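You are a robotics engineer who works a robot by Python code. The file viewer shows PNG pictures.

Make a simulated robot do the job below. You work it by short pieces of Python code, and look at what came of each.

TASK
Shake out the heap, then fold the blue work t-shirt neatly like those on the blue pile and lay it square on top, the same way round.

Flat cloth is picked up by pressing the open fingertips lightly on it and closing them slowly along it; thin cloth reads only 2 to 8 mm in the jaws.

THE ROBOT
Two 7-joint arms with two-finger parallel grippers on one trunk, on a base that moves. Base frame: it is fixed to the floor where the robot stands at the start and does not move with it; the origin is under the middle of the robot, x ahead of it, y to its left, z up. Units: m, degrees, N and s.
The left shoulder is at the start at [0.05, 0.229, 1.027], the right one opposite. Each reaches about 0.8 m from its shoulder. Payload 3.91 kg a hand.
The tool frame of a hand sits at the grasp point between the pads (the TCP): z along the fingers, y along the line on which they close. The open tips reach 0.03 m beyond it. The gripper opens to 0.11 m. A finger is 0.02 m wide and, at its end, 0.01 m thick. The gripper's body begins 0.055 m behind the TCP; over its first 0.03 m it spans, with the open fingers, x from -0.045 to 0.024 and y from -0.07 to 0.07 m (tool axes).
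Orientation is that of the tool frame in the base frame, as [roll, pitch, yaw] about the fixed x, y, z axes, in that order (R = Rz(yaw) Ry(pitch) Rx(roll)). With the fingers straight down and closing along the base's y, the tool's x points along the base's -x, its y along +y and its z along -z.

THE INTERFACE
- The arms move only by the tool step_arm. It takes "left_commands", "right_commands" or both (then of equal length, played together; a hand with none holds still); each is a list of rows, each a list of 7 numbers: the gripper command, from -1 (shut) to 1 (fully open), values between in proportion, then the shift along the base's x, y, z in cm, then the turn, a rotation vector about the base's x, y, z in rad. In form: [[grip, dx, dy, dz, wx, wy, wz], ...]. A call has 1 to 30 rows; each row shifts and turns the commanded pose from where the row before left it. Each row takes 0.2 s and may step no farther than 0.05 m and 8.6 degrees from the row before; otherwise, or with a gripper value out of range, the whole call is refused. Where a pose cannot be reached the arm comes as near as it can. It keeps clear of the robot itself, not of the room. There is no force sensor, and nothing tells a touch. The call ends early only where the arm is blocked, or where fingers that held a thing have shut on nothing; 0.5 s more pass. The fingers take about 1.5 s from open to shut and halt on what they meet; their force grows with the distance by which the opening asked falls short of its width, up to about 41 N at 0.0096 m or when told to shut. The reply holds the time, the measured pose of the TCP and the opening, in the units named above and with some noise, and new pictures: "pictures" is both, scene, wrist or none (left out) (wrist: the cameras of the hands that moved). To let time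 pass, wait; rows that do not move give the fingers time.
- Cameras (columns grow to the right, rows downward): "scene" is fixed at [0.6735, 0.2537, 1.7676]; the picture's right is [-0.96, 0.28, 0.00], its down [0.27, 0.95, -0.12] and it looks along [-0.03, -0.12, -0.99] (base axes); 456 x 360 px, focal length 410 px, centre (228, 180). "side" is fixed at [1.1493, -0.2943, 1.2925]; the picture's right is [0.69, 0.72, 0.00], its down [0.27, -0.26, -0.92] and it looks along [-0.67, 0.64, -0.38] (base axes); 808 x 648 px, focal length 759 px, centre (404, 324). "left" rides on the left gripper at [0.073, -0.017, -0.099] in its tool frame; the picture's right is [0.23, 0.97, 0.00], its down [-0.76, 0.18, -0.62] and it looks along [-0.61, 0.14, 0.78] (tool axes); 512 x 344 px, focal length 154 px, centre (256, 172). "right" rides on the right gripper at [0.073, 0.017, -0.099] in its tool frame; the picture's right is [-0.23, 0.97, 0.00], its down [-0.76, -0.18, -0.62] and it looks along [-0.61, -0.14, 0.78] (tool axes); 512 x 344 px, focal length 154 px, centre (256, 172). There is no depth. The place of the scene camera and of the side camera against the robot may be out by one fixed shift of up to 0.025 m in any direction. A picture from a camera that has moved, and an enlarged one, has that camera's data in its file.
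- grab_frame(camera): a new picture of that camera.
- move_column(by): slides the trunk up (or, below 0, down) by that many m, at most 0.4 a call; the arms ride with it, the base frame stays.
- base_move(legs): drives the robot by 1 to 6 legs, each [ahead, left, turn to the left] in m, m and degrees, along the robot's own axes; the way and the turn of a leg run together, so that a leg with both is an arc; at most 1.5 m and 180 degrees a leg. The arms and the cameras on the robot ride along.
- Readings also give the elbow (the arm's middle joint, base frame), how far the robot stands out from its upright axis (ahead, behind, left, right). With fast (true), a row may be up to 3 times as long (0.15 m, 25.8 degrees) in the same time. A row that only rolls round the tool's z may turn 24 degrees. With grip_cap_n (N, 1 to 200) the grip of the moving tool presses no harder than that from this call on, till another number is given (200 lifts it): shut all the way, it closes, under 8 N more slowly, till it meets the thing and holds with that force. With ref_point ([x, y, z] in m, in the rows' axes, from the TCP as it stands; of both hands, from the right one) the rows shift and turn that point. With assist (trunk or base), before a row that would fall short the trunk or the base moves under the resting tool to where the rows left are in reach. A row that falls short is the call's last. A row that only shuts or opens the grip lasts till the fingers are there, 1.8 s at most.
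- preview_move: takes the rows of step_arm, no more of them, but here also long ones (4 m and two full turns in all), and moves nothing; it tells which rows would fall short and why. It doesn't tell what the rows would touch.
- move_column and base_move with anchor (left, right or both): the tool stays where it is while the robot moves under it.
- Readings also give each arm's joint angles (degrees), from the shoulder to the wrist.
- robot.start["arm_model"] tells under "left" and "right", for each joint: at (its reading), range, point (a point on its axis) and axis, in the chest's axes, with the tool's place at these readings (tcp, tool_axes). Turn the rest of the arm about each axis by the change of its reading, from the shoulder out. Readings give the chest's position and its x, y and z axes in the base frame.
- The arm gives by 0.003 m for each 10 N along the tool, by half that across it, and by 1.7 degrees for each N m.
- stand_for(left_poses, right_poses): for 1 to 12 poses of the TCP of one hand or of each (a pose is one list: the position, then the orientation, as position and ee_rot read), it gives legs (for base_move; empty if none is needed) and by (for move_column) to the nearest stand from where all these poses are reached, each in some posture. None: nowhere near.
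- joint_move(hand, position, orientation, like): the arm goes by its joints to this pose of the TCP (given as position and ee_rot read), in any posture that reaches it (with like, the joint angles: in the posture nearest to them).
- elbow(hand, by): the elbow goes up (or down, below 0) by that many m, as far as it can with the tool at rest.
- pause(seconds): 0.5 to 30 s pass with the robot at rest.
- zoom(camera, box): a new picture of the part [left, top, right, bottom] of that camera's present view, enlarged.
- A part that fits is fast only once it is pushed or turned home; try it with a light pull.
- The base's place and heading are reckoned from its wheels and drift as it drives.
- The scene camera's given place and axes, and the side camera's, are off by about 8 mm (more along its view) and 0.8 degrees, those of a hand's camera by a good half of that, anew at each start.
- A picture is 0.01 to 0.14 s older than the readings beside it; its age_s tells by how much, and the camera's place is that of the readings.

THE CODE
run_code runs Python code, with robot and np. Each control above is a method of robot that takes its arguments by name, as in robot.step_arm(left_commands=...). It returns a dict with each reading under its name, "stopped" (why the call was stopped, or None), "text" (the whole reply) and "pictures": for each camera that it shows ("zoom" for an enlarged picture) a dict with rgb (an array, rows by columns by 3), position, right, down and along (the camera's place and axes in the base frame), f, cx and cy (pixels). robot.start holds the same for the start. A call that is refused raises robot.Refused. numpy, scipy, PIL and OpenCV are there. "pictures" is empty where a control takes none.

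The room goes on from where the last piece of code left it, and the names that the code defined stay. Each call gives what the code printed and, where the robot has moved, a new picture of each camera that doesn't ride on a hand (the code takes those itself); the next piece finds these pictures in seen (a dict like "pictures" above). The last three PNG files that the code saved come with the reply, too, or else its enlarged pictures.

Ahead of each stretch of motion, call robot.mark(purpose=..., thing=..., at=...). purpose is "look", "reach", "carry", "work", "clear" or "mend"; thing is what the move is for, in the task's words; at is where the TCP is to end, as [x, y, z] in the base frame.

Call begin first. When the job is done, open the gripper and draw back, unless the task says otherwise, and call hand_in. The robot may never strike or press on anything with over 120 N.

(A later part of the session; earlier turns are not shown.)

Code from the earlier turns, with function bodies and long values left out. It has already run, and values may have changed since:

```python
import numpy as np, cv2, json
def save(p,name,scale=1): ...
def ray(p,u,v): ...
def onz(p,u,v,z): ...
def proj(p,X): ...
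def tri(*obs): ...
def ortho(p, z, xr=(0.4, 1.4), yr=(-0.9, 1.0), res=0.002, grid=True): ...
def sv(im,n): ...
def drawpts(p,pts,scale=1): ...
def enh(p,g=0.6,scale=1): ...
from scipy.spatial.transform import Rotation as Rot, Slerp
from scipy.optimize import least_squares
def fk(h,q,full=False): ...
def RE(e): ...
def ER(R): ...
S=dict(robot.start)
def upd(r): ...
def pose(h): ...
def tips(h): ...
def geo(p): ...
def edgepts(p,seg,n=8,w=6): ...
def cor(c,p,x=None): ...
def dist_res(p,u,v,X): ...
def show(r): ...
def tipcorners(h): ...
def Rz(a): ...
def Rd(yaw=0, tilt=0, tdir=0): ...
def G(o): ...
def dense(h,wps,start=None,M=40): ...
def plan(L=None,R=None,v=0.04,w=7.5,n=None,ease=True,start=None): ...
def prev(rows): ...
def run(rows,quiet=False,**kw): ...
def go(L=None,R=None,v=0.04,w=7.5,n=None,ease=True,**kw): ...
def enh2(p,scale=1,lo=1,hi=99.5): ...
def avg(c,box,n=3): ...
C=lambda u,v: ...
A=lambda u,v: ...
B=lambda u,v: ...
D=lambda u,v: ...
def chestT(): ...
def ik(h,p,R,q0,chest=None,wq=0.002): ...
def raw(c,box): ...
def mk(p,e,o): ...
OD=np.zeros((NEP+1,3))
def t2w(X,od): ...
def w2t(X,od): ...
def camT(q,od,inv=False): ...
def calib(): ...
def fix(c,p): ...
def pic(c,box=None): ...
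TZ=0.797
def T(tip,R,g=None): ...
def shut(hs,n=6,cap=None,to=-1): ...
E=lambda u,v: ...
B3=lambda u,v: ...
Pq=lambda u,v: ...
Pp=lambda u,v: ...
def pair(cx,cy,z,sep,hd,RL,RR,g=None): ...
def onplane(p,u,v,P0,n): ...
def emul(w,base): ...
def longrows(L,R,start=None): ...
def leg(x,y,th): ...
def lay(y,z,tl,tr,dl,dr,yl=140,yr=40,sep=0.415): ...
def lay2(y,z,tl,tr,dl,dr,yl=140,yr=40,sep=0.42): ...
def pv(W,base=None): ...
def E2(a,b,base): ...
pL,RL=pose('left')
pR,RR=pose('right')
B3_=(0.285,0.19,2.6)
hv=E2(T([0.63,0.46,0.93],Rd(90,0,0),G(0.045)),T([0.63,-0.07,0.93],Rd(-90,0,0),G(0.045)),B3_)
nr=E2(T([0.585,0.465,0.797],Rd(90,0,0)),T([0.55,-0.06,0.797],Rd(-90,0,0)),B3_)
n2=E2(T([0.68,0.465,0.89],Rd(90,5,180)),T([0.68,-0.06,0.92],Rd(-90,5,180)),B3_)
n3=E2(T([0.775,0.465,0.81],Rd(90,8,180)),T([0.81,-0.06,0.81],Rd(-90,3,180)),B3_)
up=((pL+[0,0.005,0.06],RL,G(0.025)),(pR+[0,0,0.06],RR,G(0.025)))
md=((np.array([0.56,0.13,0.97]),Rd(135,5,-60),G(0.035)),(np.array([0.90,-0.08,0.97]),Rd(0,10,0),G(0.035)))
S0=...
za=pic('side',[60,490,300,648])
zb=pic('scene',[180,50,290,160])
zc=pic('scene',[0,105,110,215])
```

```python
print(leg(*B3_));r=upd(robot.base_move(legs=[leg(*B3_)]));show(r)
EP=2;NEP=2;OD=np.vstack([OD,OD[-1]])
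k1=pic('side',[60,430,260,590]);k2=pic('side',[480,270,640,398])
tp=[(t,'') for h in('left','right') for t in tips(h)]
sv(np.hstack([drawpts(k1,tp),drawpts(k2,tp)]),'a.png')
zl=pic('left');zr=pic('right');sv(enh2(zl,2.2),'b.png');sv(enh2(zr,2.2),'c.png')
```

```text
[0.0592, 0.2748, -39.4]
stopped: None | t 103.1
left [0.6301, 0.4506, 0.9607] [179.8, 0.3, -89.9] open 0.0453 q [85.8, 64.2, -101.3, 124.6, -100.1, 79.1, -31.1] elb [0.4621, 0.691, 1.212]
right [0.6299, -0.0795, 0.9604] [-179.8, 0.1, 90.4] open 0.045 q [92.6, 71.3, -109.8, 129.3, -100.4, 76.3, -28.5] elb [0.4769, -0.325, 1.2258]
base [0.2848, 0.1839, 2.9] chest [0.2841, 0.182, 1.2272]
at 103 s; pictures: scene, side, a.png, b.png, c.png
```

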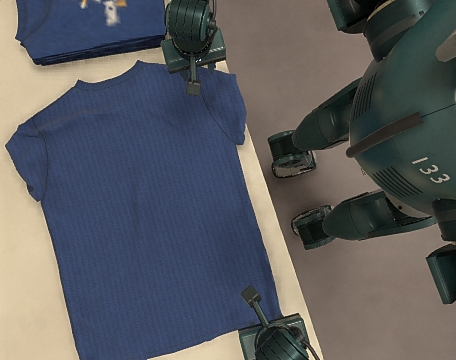

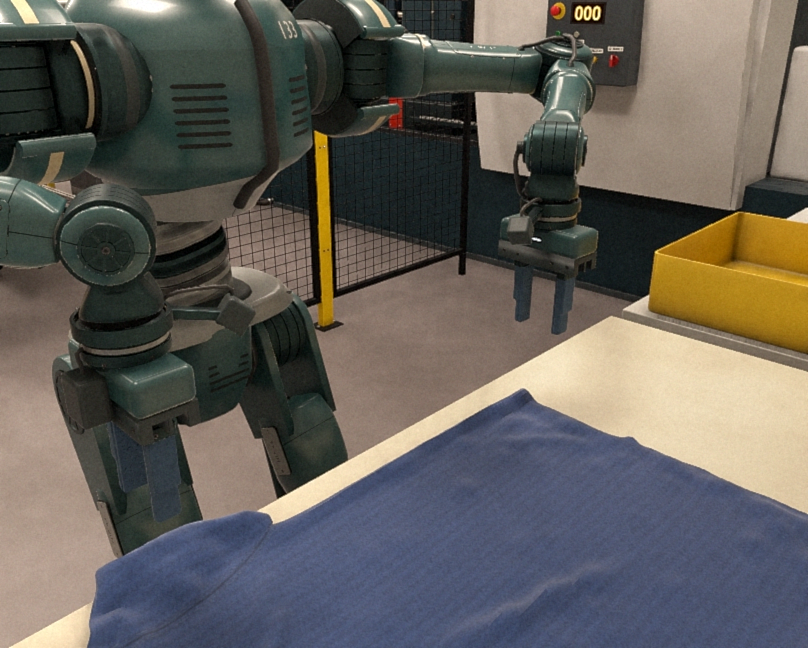

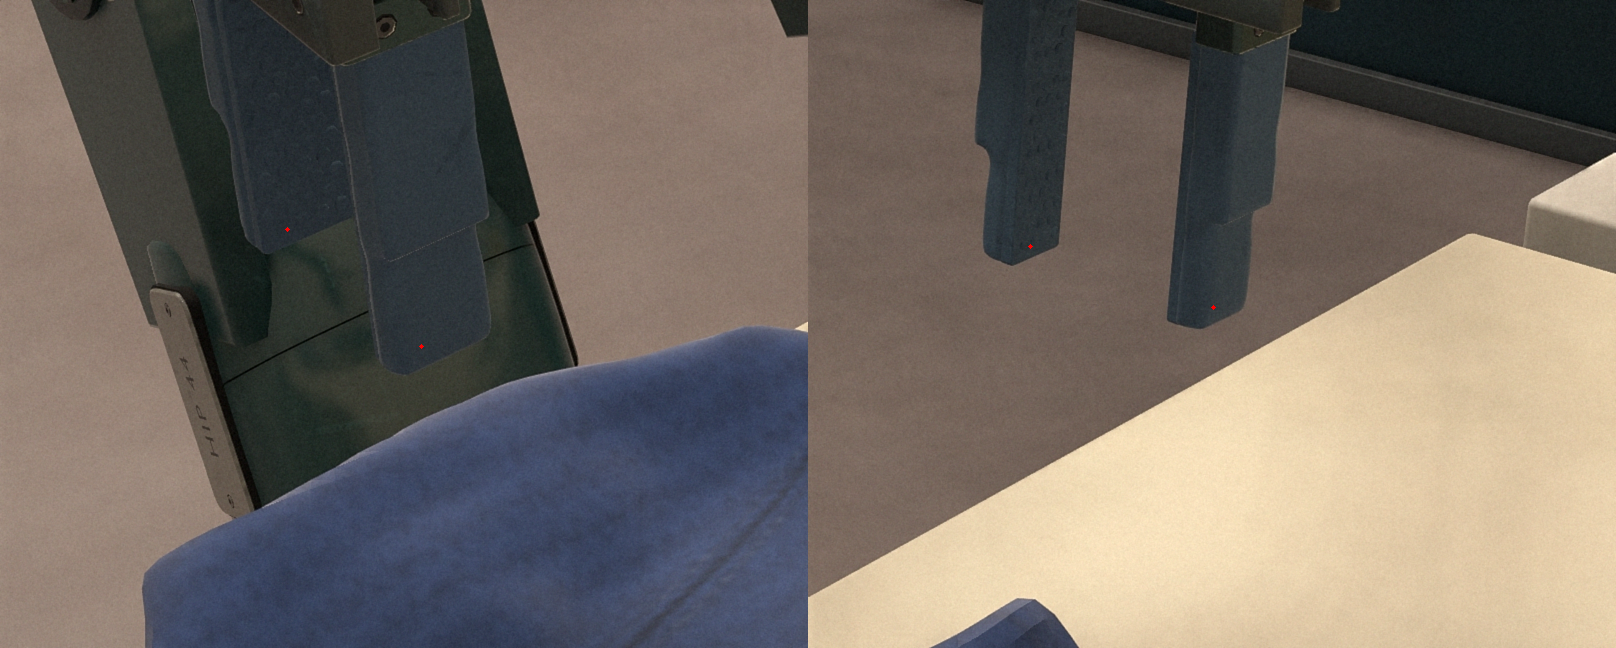

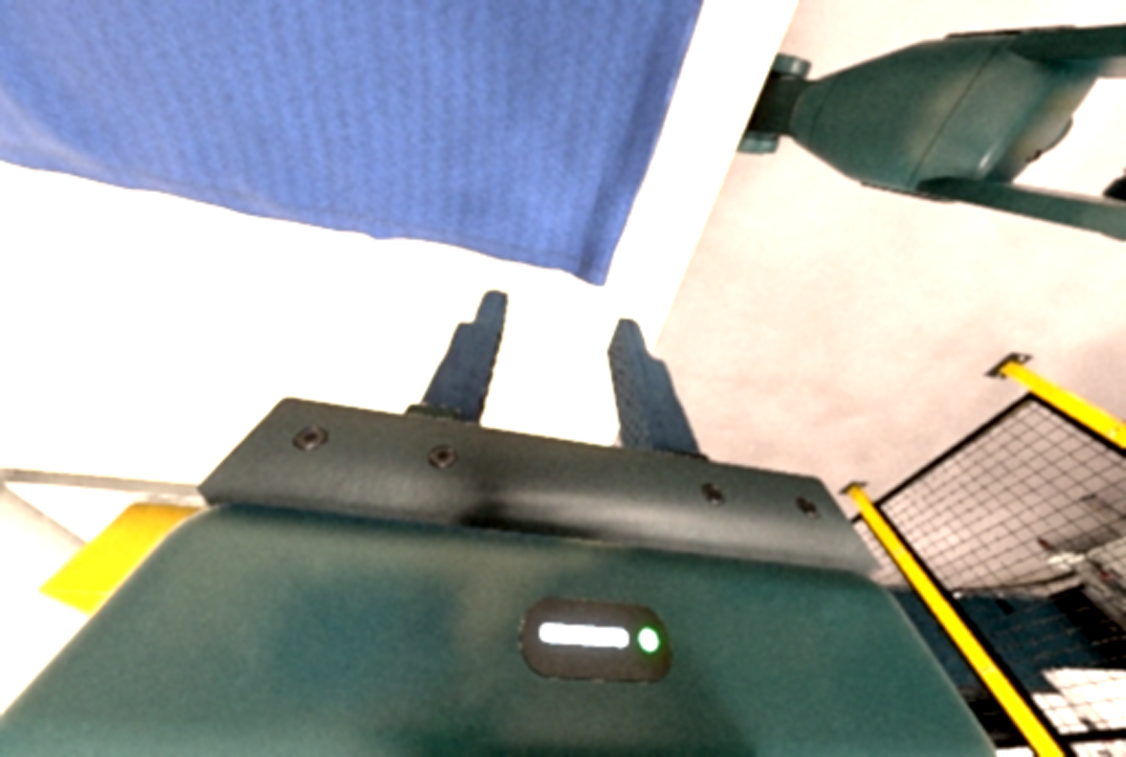

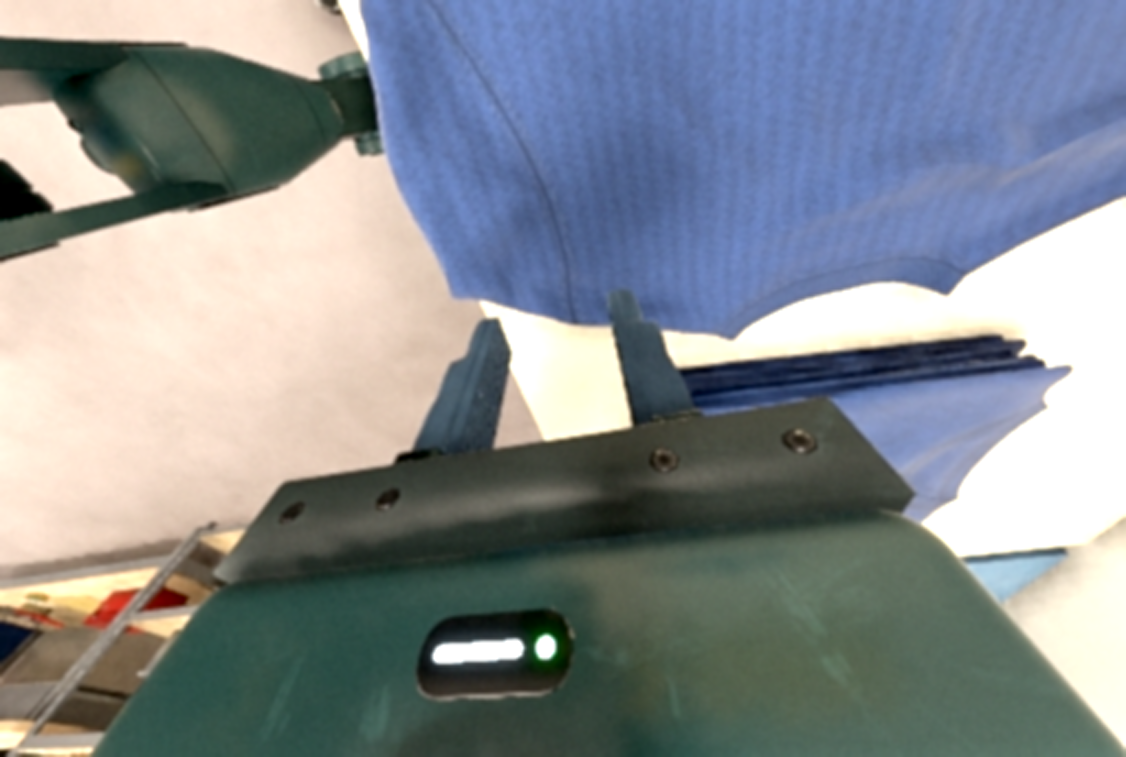

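```python
def fitod(kn,un,prior=None):
    # kn: (cam, raw geo, u, v, told point); un: lists of (cam, raw geo, u, v)
    o0=OD[EP].copy();X0=[tri(*[(cor(c,p),u,v) for c,p,u,v in ob])[0] for ob in un]
    def res(x):
        od=x[:3];r=list((od-o0)/np.array([0.015,0.015,0.02]))
        cw=lambda c,p: camT(cor(c,p),od) if c in('left','right') else cor(c,p)
        for c,p,u,v,X in kn: r+=list(dist_res(cw(c,p),u,v,t2w(X,od))/0.0025)
        for j,ob in enumerate(un):
            for c,p,u,v in ob: r+=list(dist_res(cw(c,p),u,v,x[3+3*j:6+3*j])/0.002)
        return np.array(r)
    s=least_squares(res,np.r_[o0,np.ravel(X0)],loss='soft_l1');OD[EP]=s.x[:3]
    print('od',OD[EP],'cost',round(s.cost,2));return [w2t(X,OD[EP]) for X in s.x[3:].reshape(-1,3)]
def refix(c,p):
    q=fix(c,p['raw']);q['rgb']=p['rgb'];q['raw']=p['raw'];return q
tl_,tr_=tips('left'),tips('right')
sc=pic('scene',[60,40,260,120]);ss=pic('side')
kn=[('side',k1['raw'],298,227,tr_[0]),('side',k1['raw'],434,350,tr_[1]),('side',k2['raw'],213,249,tl_[1]),('side',k2['raw'],399,313,tl_[0])]
un=[[('scene',S0['raw'],283,318.5),('left',zl['raw'],603/2.2,284/2.2),('side',ss['raw'],526,390)],
    [('scene',zb['raw'],370/1.6,125/1.6),('right',zr['raw'],453/2.2,297/2.2),('side',za['raw'],168/1.4,548/1.4)],
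    [('scene',zb['raw'],160/1.6,80/1.6),('right',zr['raw'],577/2.2,323/2.2)],
    [('scene',S0['raw'],139.5,59),('right',zr['raw'],733/2.2,338/2.2)],
    [('scene',S0['raw'],79.5,80),('right',zr['raw'],948/2.2,294/2.2)]]
for X in fitod(kn,un): print(X)
S0=refix('scene',S0);S1=pic('scene');zb=refix('scene',zb);zc=refix('scene',zc)
print('armpit near',onz(zb,373/1.6,497/1.6,TZ+0.006),'far',onz(zc,(945-730)/1.6,500/1.6,TZ+0.006))
print('far shoulder',onz(zc,(903-730)/1.6,66/1.6,TZ+0.006),'far sleeve corner',onz(zc,(758-730)/1.6,212/1.6,TZ+0.015))
print('near edge',[onz(S1,u,v,TZ+0.005) for u,v in[(247,190),(262,237),(273,280)]])
sv(ortho(S1,TZ+0.005,xr=(0.45,1.2),yr=(-0.3,0.6),res=0.0007),'a.png');sv(enh2(sc,2.6),'b.png')
```

```text
od [ 0.002   0.0067 -0.0014] cost 7.41
[0.5921 0.4753 0.8139]
[ 0.5397 -0.1014  0.8154]
[ 0.6279 -0.15    0.8078]
[ 0.7574 -0.198   0.8075]
[ 0.9034 -0.1775  0.8256]
armpit near [0.5829 0.0647 0.803 ] far [1.0584 0.0754 0.803 ]
far shoulder [ 1.0365 -0.1244  0.803 ] far sleeve corner [ 1.1092 -0.0714  0.812 ]
near edge [array([0.5872, 0.175 , 0.802 ]), array([0.5824, 0.2897, 0.802 ]), array([0.5841, 0.3902, 0.802 ])]
at 103 s; pictures: a.png, b.png
```

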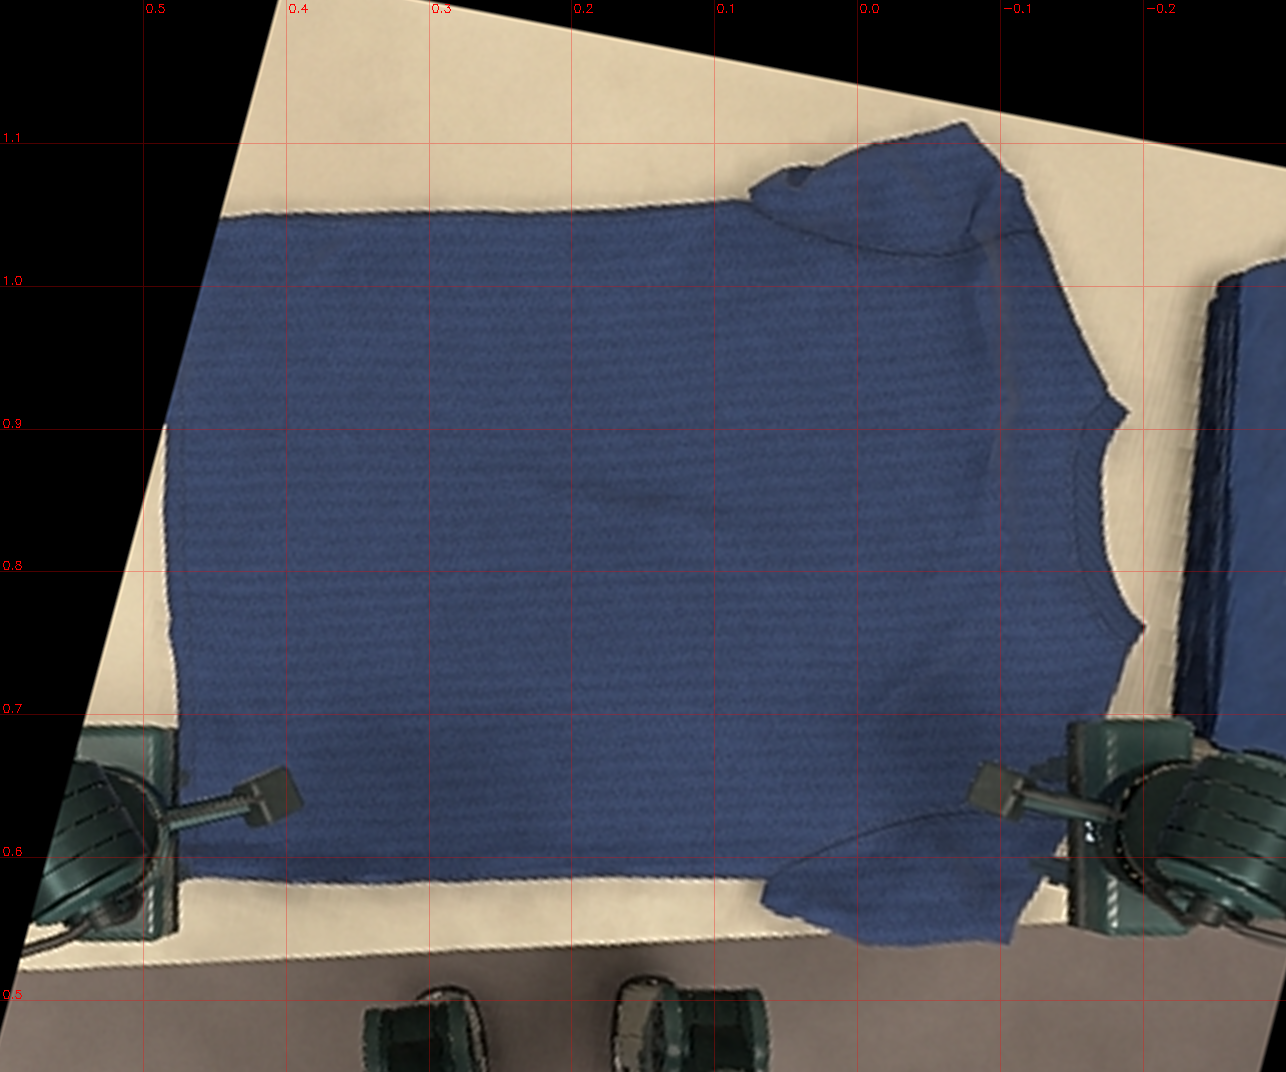

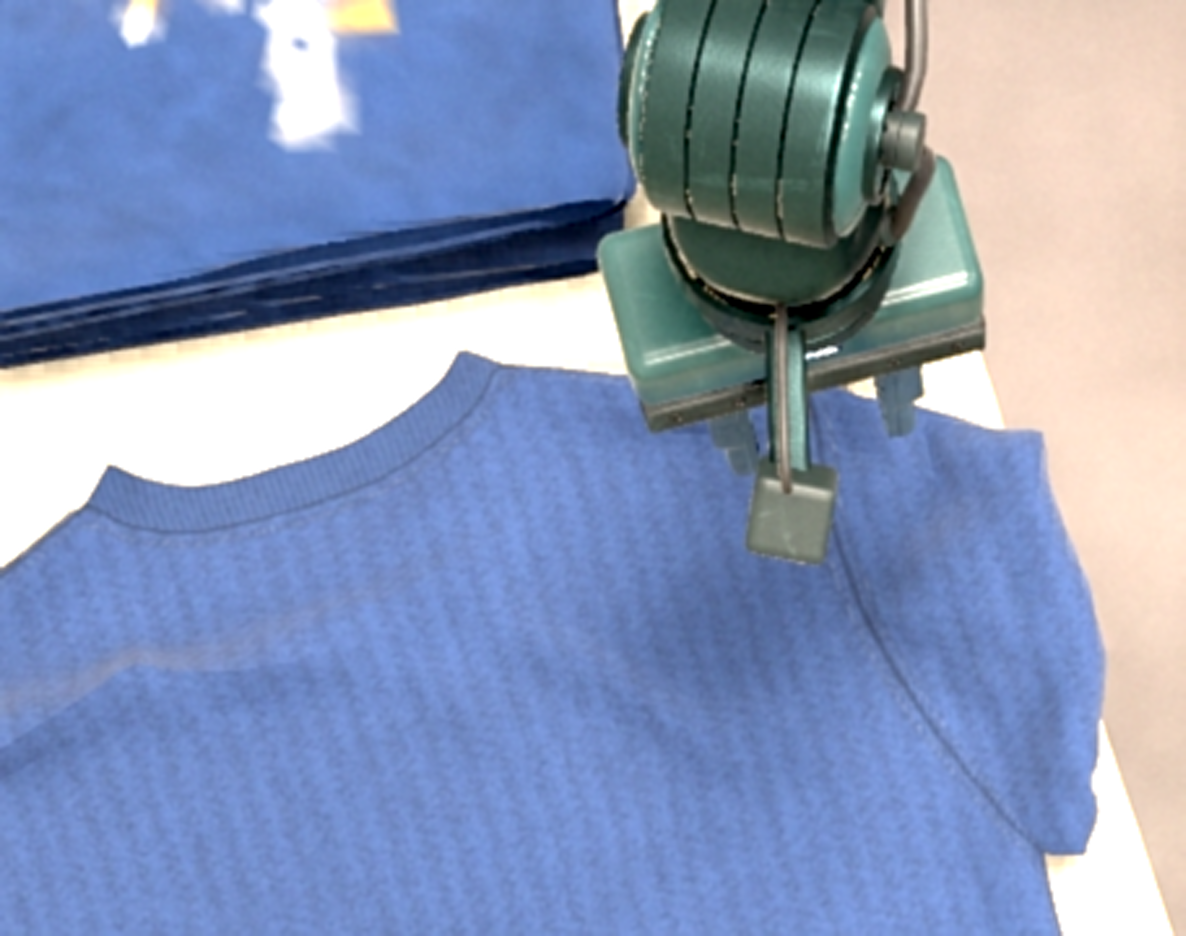

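```python
def sweep(spec,o1=0.012):
    # spec: hand -> (opening now, unit direction toward the finger that stays put)
    rows={}
    for h,(o0,d) in spec.items():
        os_=np.linspace(o0,o1,4);rr=[]
        for a,b in zip(os_[:-1],os_[1:]): rr.append([G(b),*(np.array(d)*(a-b)/2*100),0,0,0])
        rr.append([-1,*(np.array(d)*(o1-0.004)/2*100),0,0,0]);rr.append([-1,0,0,0,0,0,0]);rows[h]=rr
    return rows
RLn,RRn=Rd(90),Rd(-90)
tL=np.array([0.594,0.457,0.7975]);tR=np.array([0.548,-0.082,0.801])
robot.mark(purpose='reach',thing='near side of the blue work t-shirt: hem corner and sleeve',at=T(tL,RLn)[0].tolist())
r=go(L=[T(tL+[0.004,0,0.05],RLn,G(0.04)),T(tL,RLn,G(0.04))],R=[T(tR+[0.008,0,0.055],RRn,G(0.046)),T(tR,RRn,G(0.046))],v=0.025)
a=np.hstack([enh2(pic('left',[190,80,330,190]),1.3),enh2(pic('right',[180,80,320,190]),1.3)]);sv(a,'a.png')
r=run(sweep({'left':(0.04,[1,0,0]),'right':(0.046,[1,0,0])}))
a=np.hstack([enh2(pic('left',[190,80,330,190]),1.3),enh2(pic('right',[180,80,320,190]),1.3)]);sv(a,'b.png')
sv(np.hstack([enh2(pic('side',[40,500,220,648]),0.9),enh2(pic('side',[460,340,600,450]),0.9)]),'c.png')
```

```text
stopped: None | t 105.0
left [0.5951, 0.4572, 0.8324] [-179.4, 0.1, -90.0] open 0.0391 q [68.9, 62.1, -108.7, 119.4, -120.0, 63.6, -26.5] elb [0.4589, 0.6859, 1.1632]
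right [0.5477, -0.0812, 0.8317] [-180.0, -0.1, 90.1] open 0.045 q [73.7, 70.0, -122.8, 130.5, -129.7, 59.8, -14.0] elb [0.4732, -0.3228, 1.183]
base [0.2848, 0.1842, 2.9] chest [0.2832, 0.1821, 1.2276]
stopped: None | t 106.1
left [0.6121, 0.4566, 0.8328] [-179.8, -0.2, -89.9] open 0.0037 q [71.0, 60.1, -109.6, 116.0, -116.8, 62.9, -28.5] elb [0.4702, 0.68, 1.1659]
right [0.569, -0.081, 0.8314] [-180.0, 0.2, 90.1] open 0.0043 q [74.7, 68.0, -121.3, 127.2, -126.0, 59.9, -16.3] elb [0.484, -0.3179, 1.183]
base [0.2848, 0.1842, 2.9] chest [0.2832, 0.1821, 1.2278]
at 106 s; pictures: scene, side, a.png, b.png, c.png
```

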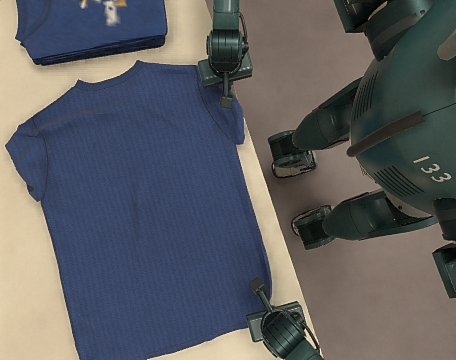

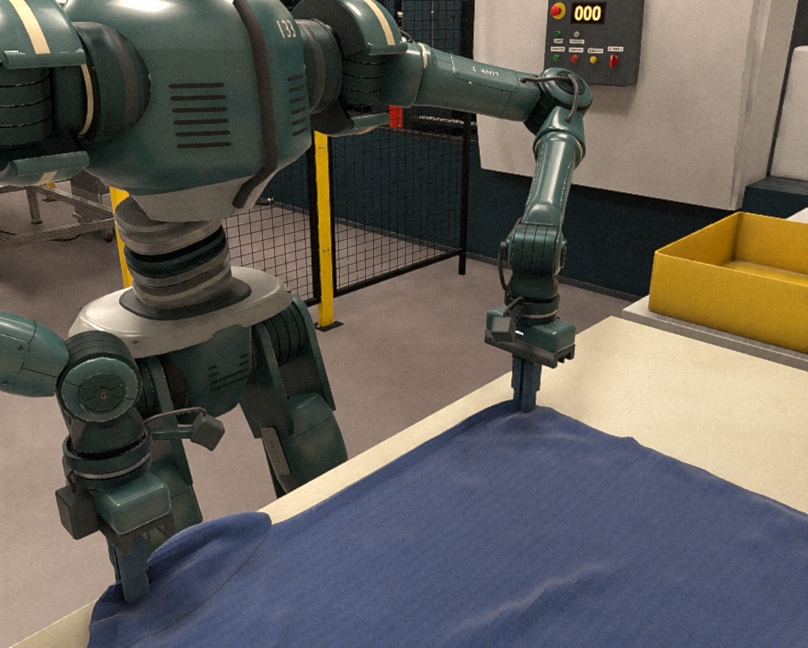

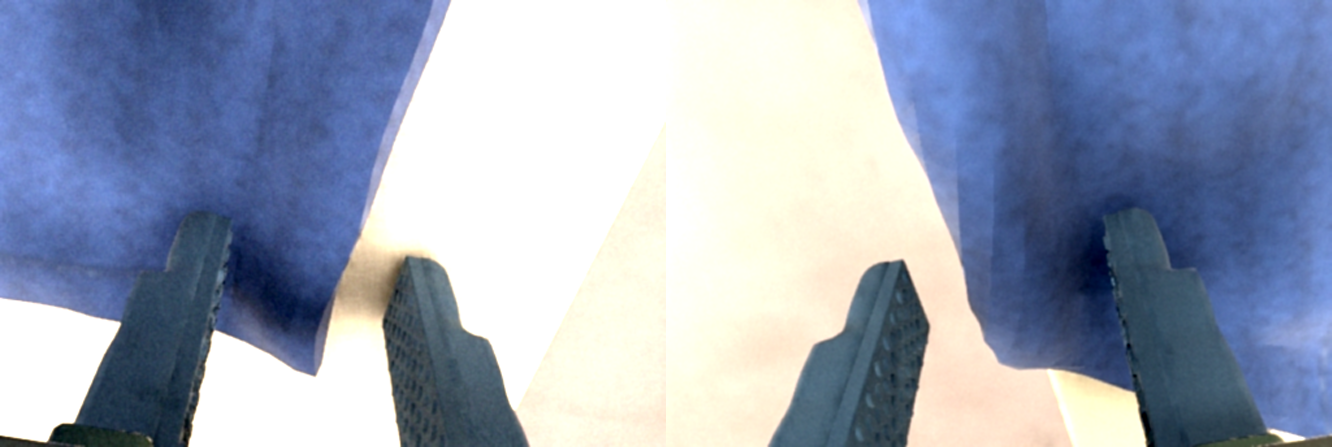

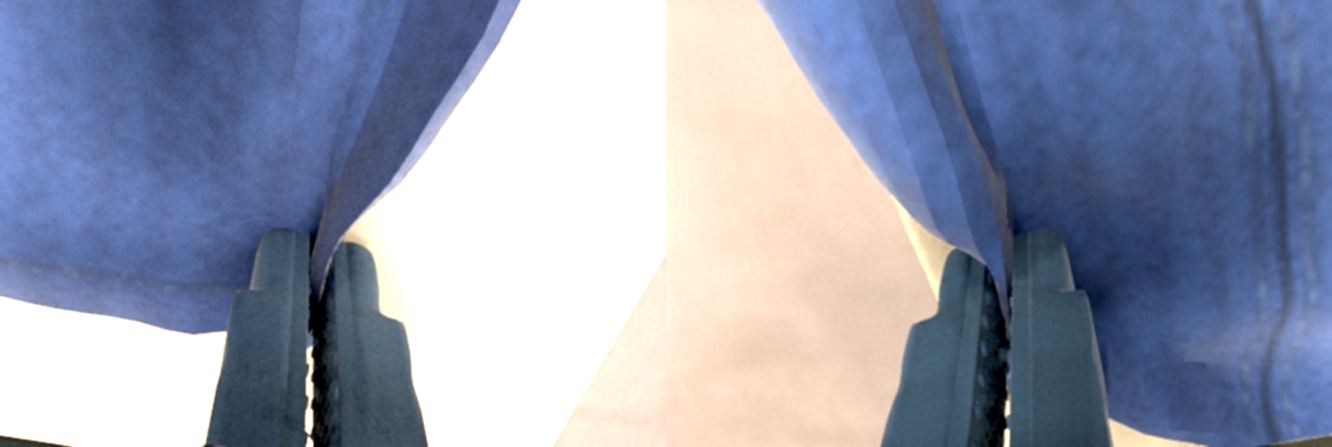

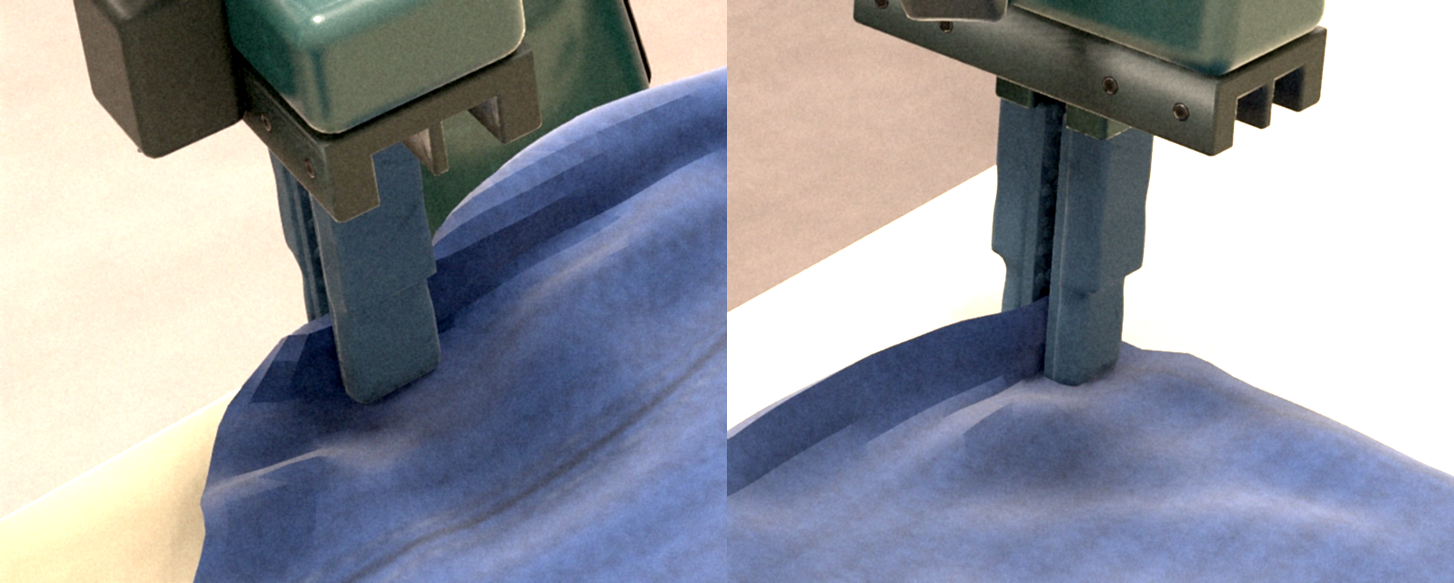

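```python
TZ=0.799
def arc(p0,p1,hgt,Ra,Rb,n=6):
    W=[];sl=Slerp([0,1],Rot.from_matrix([Ra,Rb]))
    for f in np.linspace(0,1,n+1)[1:]:
        s_=(1-np.cos(np.pi*f))/2
        p=np.array(p0)+(np.array(p1)-np.array(p0))*s_;p[2]+=hgt*np.sin(np.pi*f)
        W.append(T(p,sl(f).as_matrix()))
    return W
def tipc(h):
    p,R=pose(h);return p+0.03*R[:,2]
WL=arc(tipc('left'),[0.738,0.459,0.826],0.045,RLn,Rd(90,15,180));WR=arc(tipc('right'),[0.800,-0.081,0.830],0.088,RRn,Rd(-90,15,180))
robot.mark(purpose='work',thing='blue work t-shirt: fold the near side onto the back',at=WL[-1][0].tolist())
rows=plan(L=WL,R=WR,v=0.025);p=prev(rows)
if 'every row' in p['text']: r=run(rows)
print(WL[-1][0],WR[-1][0])
def top(n='a.png',z=TZ+0.012):
    global S1
    S1=pic('scene');sv(ortho(S1,z,xr=(0.45,1.2),yr=(-0.3,0.6),res=0.0007),n)
top();sv(enh2(pic('side',[200,360,808,648]),1.6),'b.png')
sv(np.vstack([enh2(pic('left'),1.6),enh2(pic('right'),1.6)]),'c.png')
```

```text
every row is in reach
stopped: None | t 109.4
left [0.7458, 0.46, 0.8487] [164.8, 0.2, -90.0] open 0.0025 q [74.9, 38.0, -102.5, 73.5, -87.1, 78.6, -57.4] elb [0.561, 0.6009, 1.157]
right [0.8077, -0.0815, 0.8588] [-165.1, -0.2, 89.8] open 0.0043 q [78.2, 35.8, -106.4, 61.3, -79.8, 78.1, -63.2] elb [0.6089, -0.197, 1.168]
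base [0.2849, 0.1842, 2.9] chest [0.2846, 0.1827, 1.2276]
[0.7458 0.459  0.855 ] [ 0.8078 -0.081   0.859 ]
at 110 s; pictures: scene, side, a.png, b.png, c.png
```

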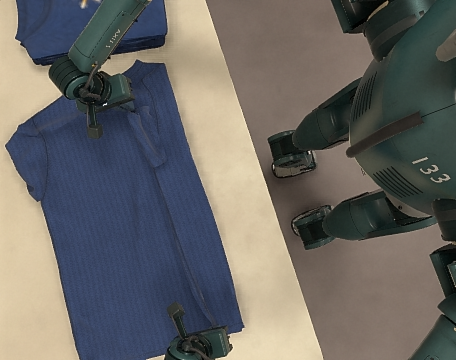

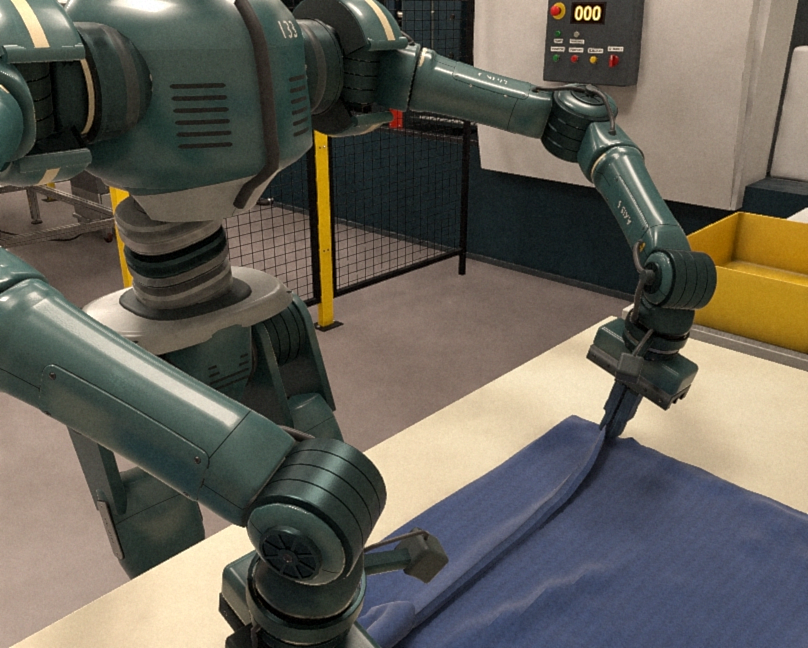

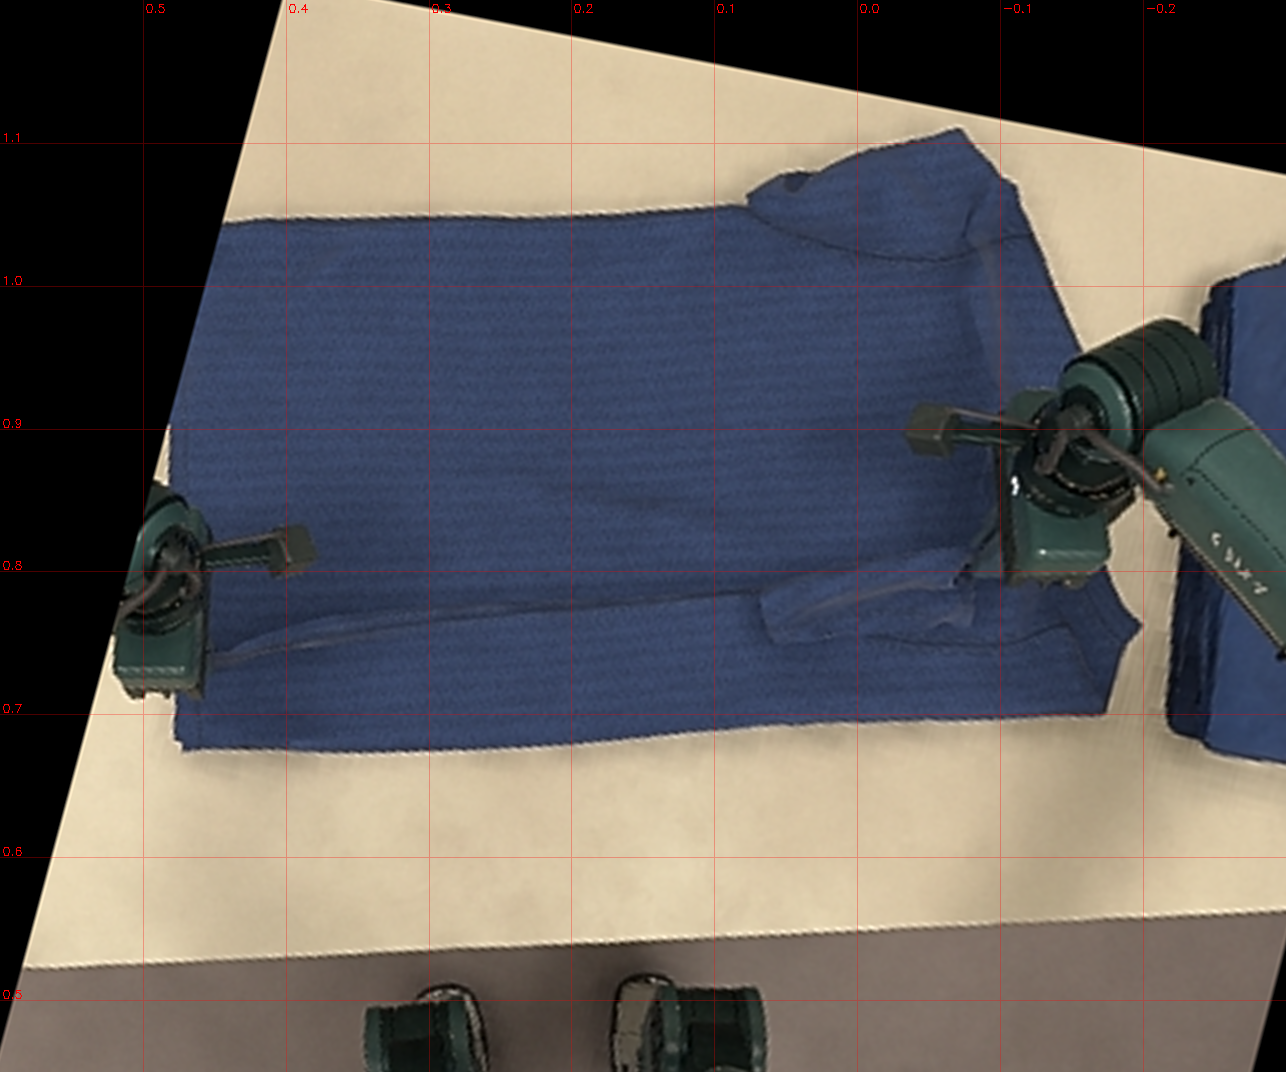

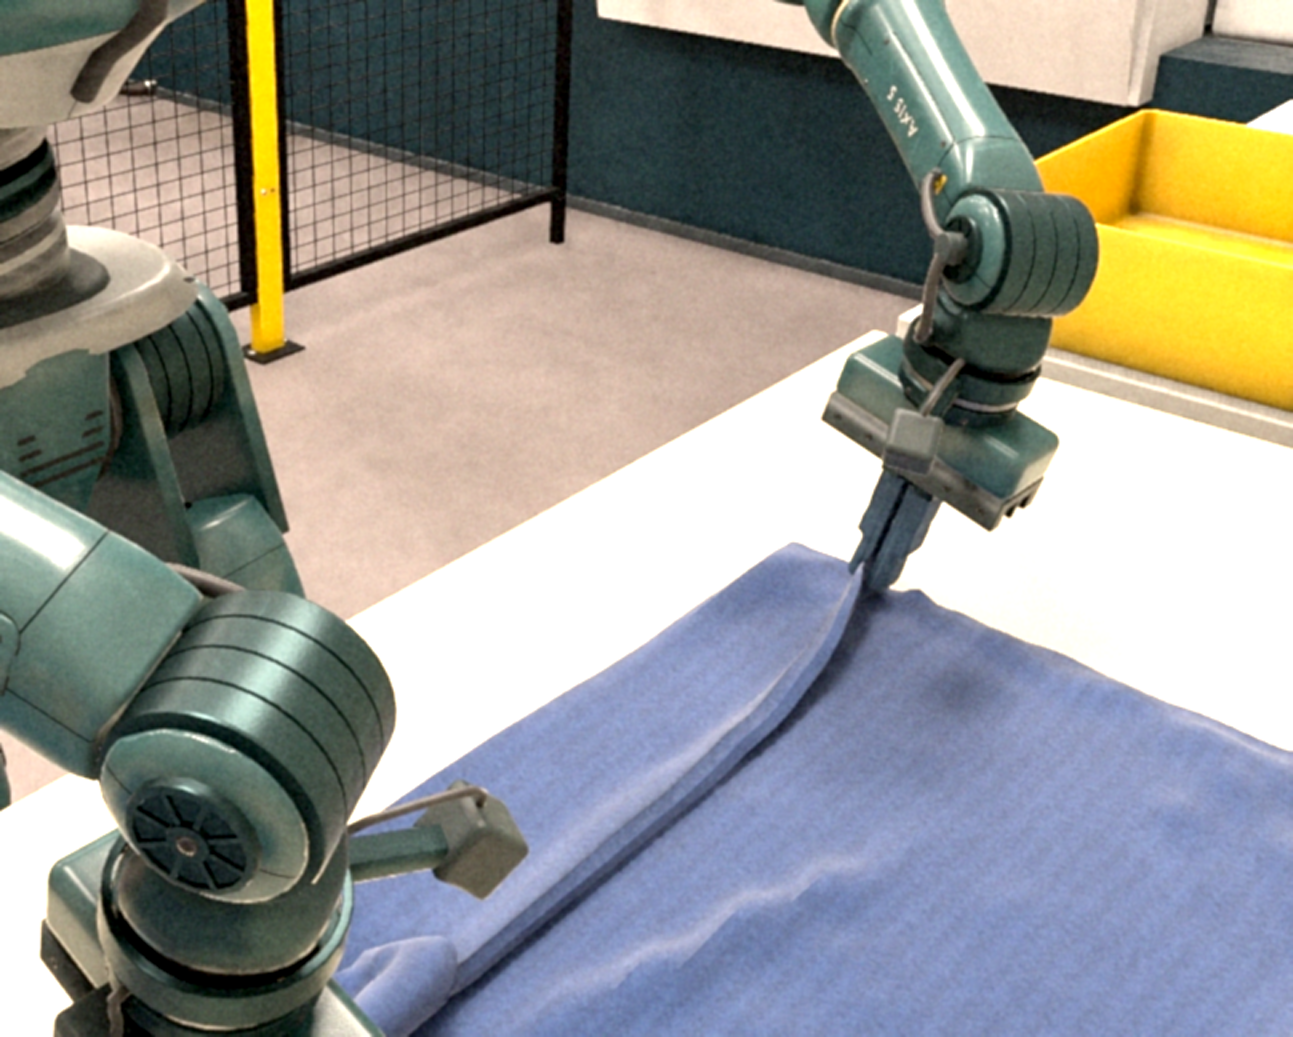

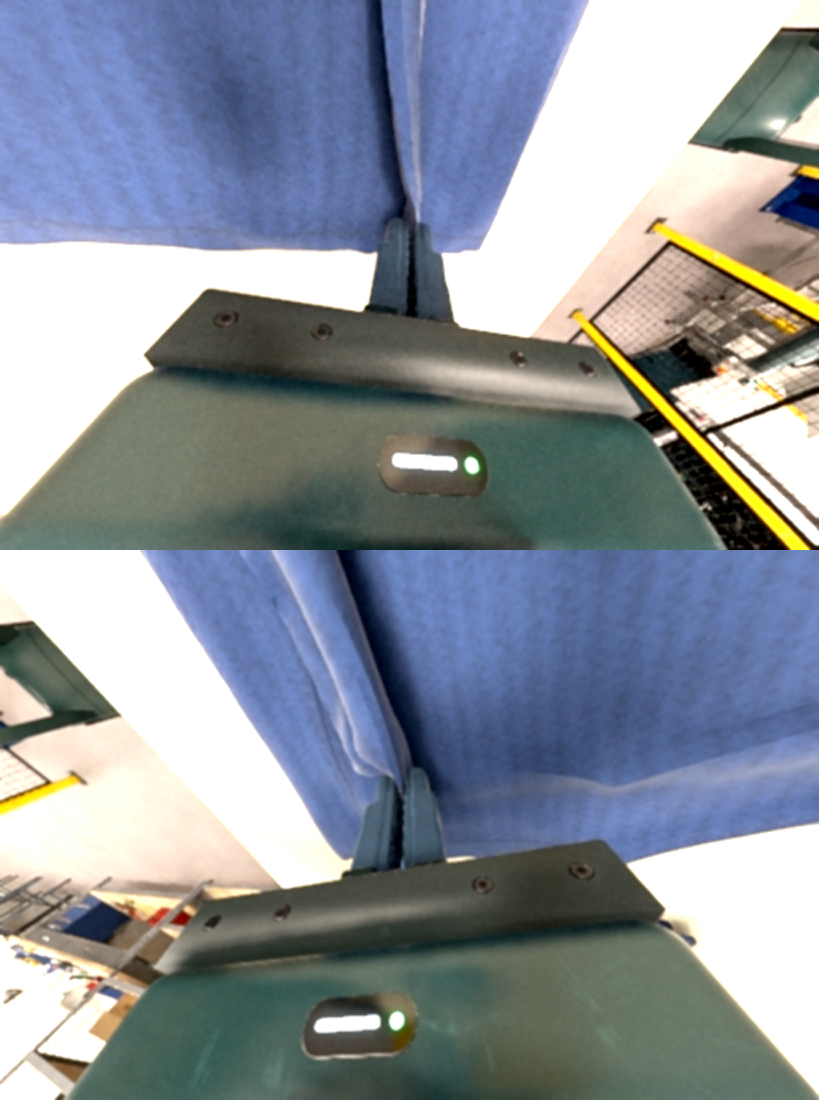

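```python
CMD={h:pose(h) for h in('left','right')}
_run=run
def run(rows,quiet=False,**kw):
    r=_run(rows,quiet,**kw)
    for h,x in rows.items():
        p,R=CMD[h]
        for row in x: p=p+np.array(row[1:4])/100;R=Rot.from_rotvec(row[4:7]).as_matrix()@R
        pm,Rm=pose(h)
        CMD[h]=(p,R) if (np.linalg.norm(p-pm)>0.002 and np.linalg.norm(p-pm)<0.02 and not r['stopped']) else (pm,Rm)
    return r
def resync():
    for h in CMD: CMD[h]=pose(h)
_plan=plan
def plan(L=None,R=None,v=0.04,w=7.5,n=None,ease=True): return _plan(L,R,v,w,n,ease,start=CMD)
b=S['robot x, y, heading'];Rbse=Rz(b[2]);bp=np.array([b[0],b[1],0])
za=pic('side',[50,220,350,460])
pts=[(bp+Rbse@np.array([x,y,z]),'%d,%d'%(x*100,y*100)) for x in(0.04,0.08,0.12) for y in(-0.1,0,0.1) for z in(0.91,)]
sv(drawpts(za,pts,1.4),'b.png')
B4=(0.415,0.20,2.6);DZ=-0.09
def E3(a,b,base,dz):
    a,b=E2(a,b,base);return (a[0]-[0,0,dz],a[1],a[2]),(b[0]-[0,0,dz],b[1],b[2])
hv=E3(T([1.0,0.475,0.89],Rd(90,8,0),G(0.04)),T([1.05,-0.055,0.89],Rd(-90,14,0),G(0.044)),B4,DZ)
fr=E3(T([1.043,0.48,0.80],Rd(90,6,0)),T([1.10,-0.055,0.80],Rd(-90,13,0)),B4,DZ)
pL,RL=pose('left');pR,RR=pose('right')
up=((pL+[0.03,0,0.045],RL,G(0.03)),(pR+[0.03,0,0.045],RR,G(0.03)))
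if pv([up,hv,fr]):
    robot.mark(purpose='clear',thing='near side of the blue work t-shirt',at=up[0][0].tolist())
    r=run({h:[[G(0.022),0.6,0,0.1,0,0,0],[G(0.024),0.4,0,0.2,0,0,0]] for h in('left','right')},quiet=True)
    robot.mark(purpose='reach',thing='far side of the blue work t-shirt',at=[1.0,0.475,0.92])
    r=go(L=[up[0],hv[0]],R=[up[1],hv[1]],v=0.035)
    top();sv(enh2(pic('side',[200,360,808,648]),1.6),'c.png')
```

```text
every row is in reach
stopped: None | t 113.5
left [0.864, 0.4635, 1.0088] [-172.4, 0.0, -90.1] open 0.04 q [89.6, 37.6, -95.3, 71.4, -92.5, 78.1, -58.5] elb [0.5731, 0.6, 1.225]
right [0.914, -0.0676, 1.0089] [166.4, 0.1, 90.1] open 0.0425 q [94.1, 38.4, -104.2, 69.0, -90.5, 69.0, -55.7] elb [0.6082, -0.2089, 1.242]
base [0.2849, 0.1842, 2.9] chest [0.2848, 0.1827, 1.2283]
at 114 s; pictures: scene, side, b.png, a.png, c.png
```

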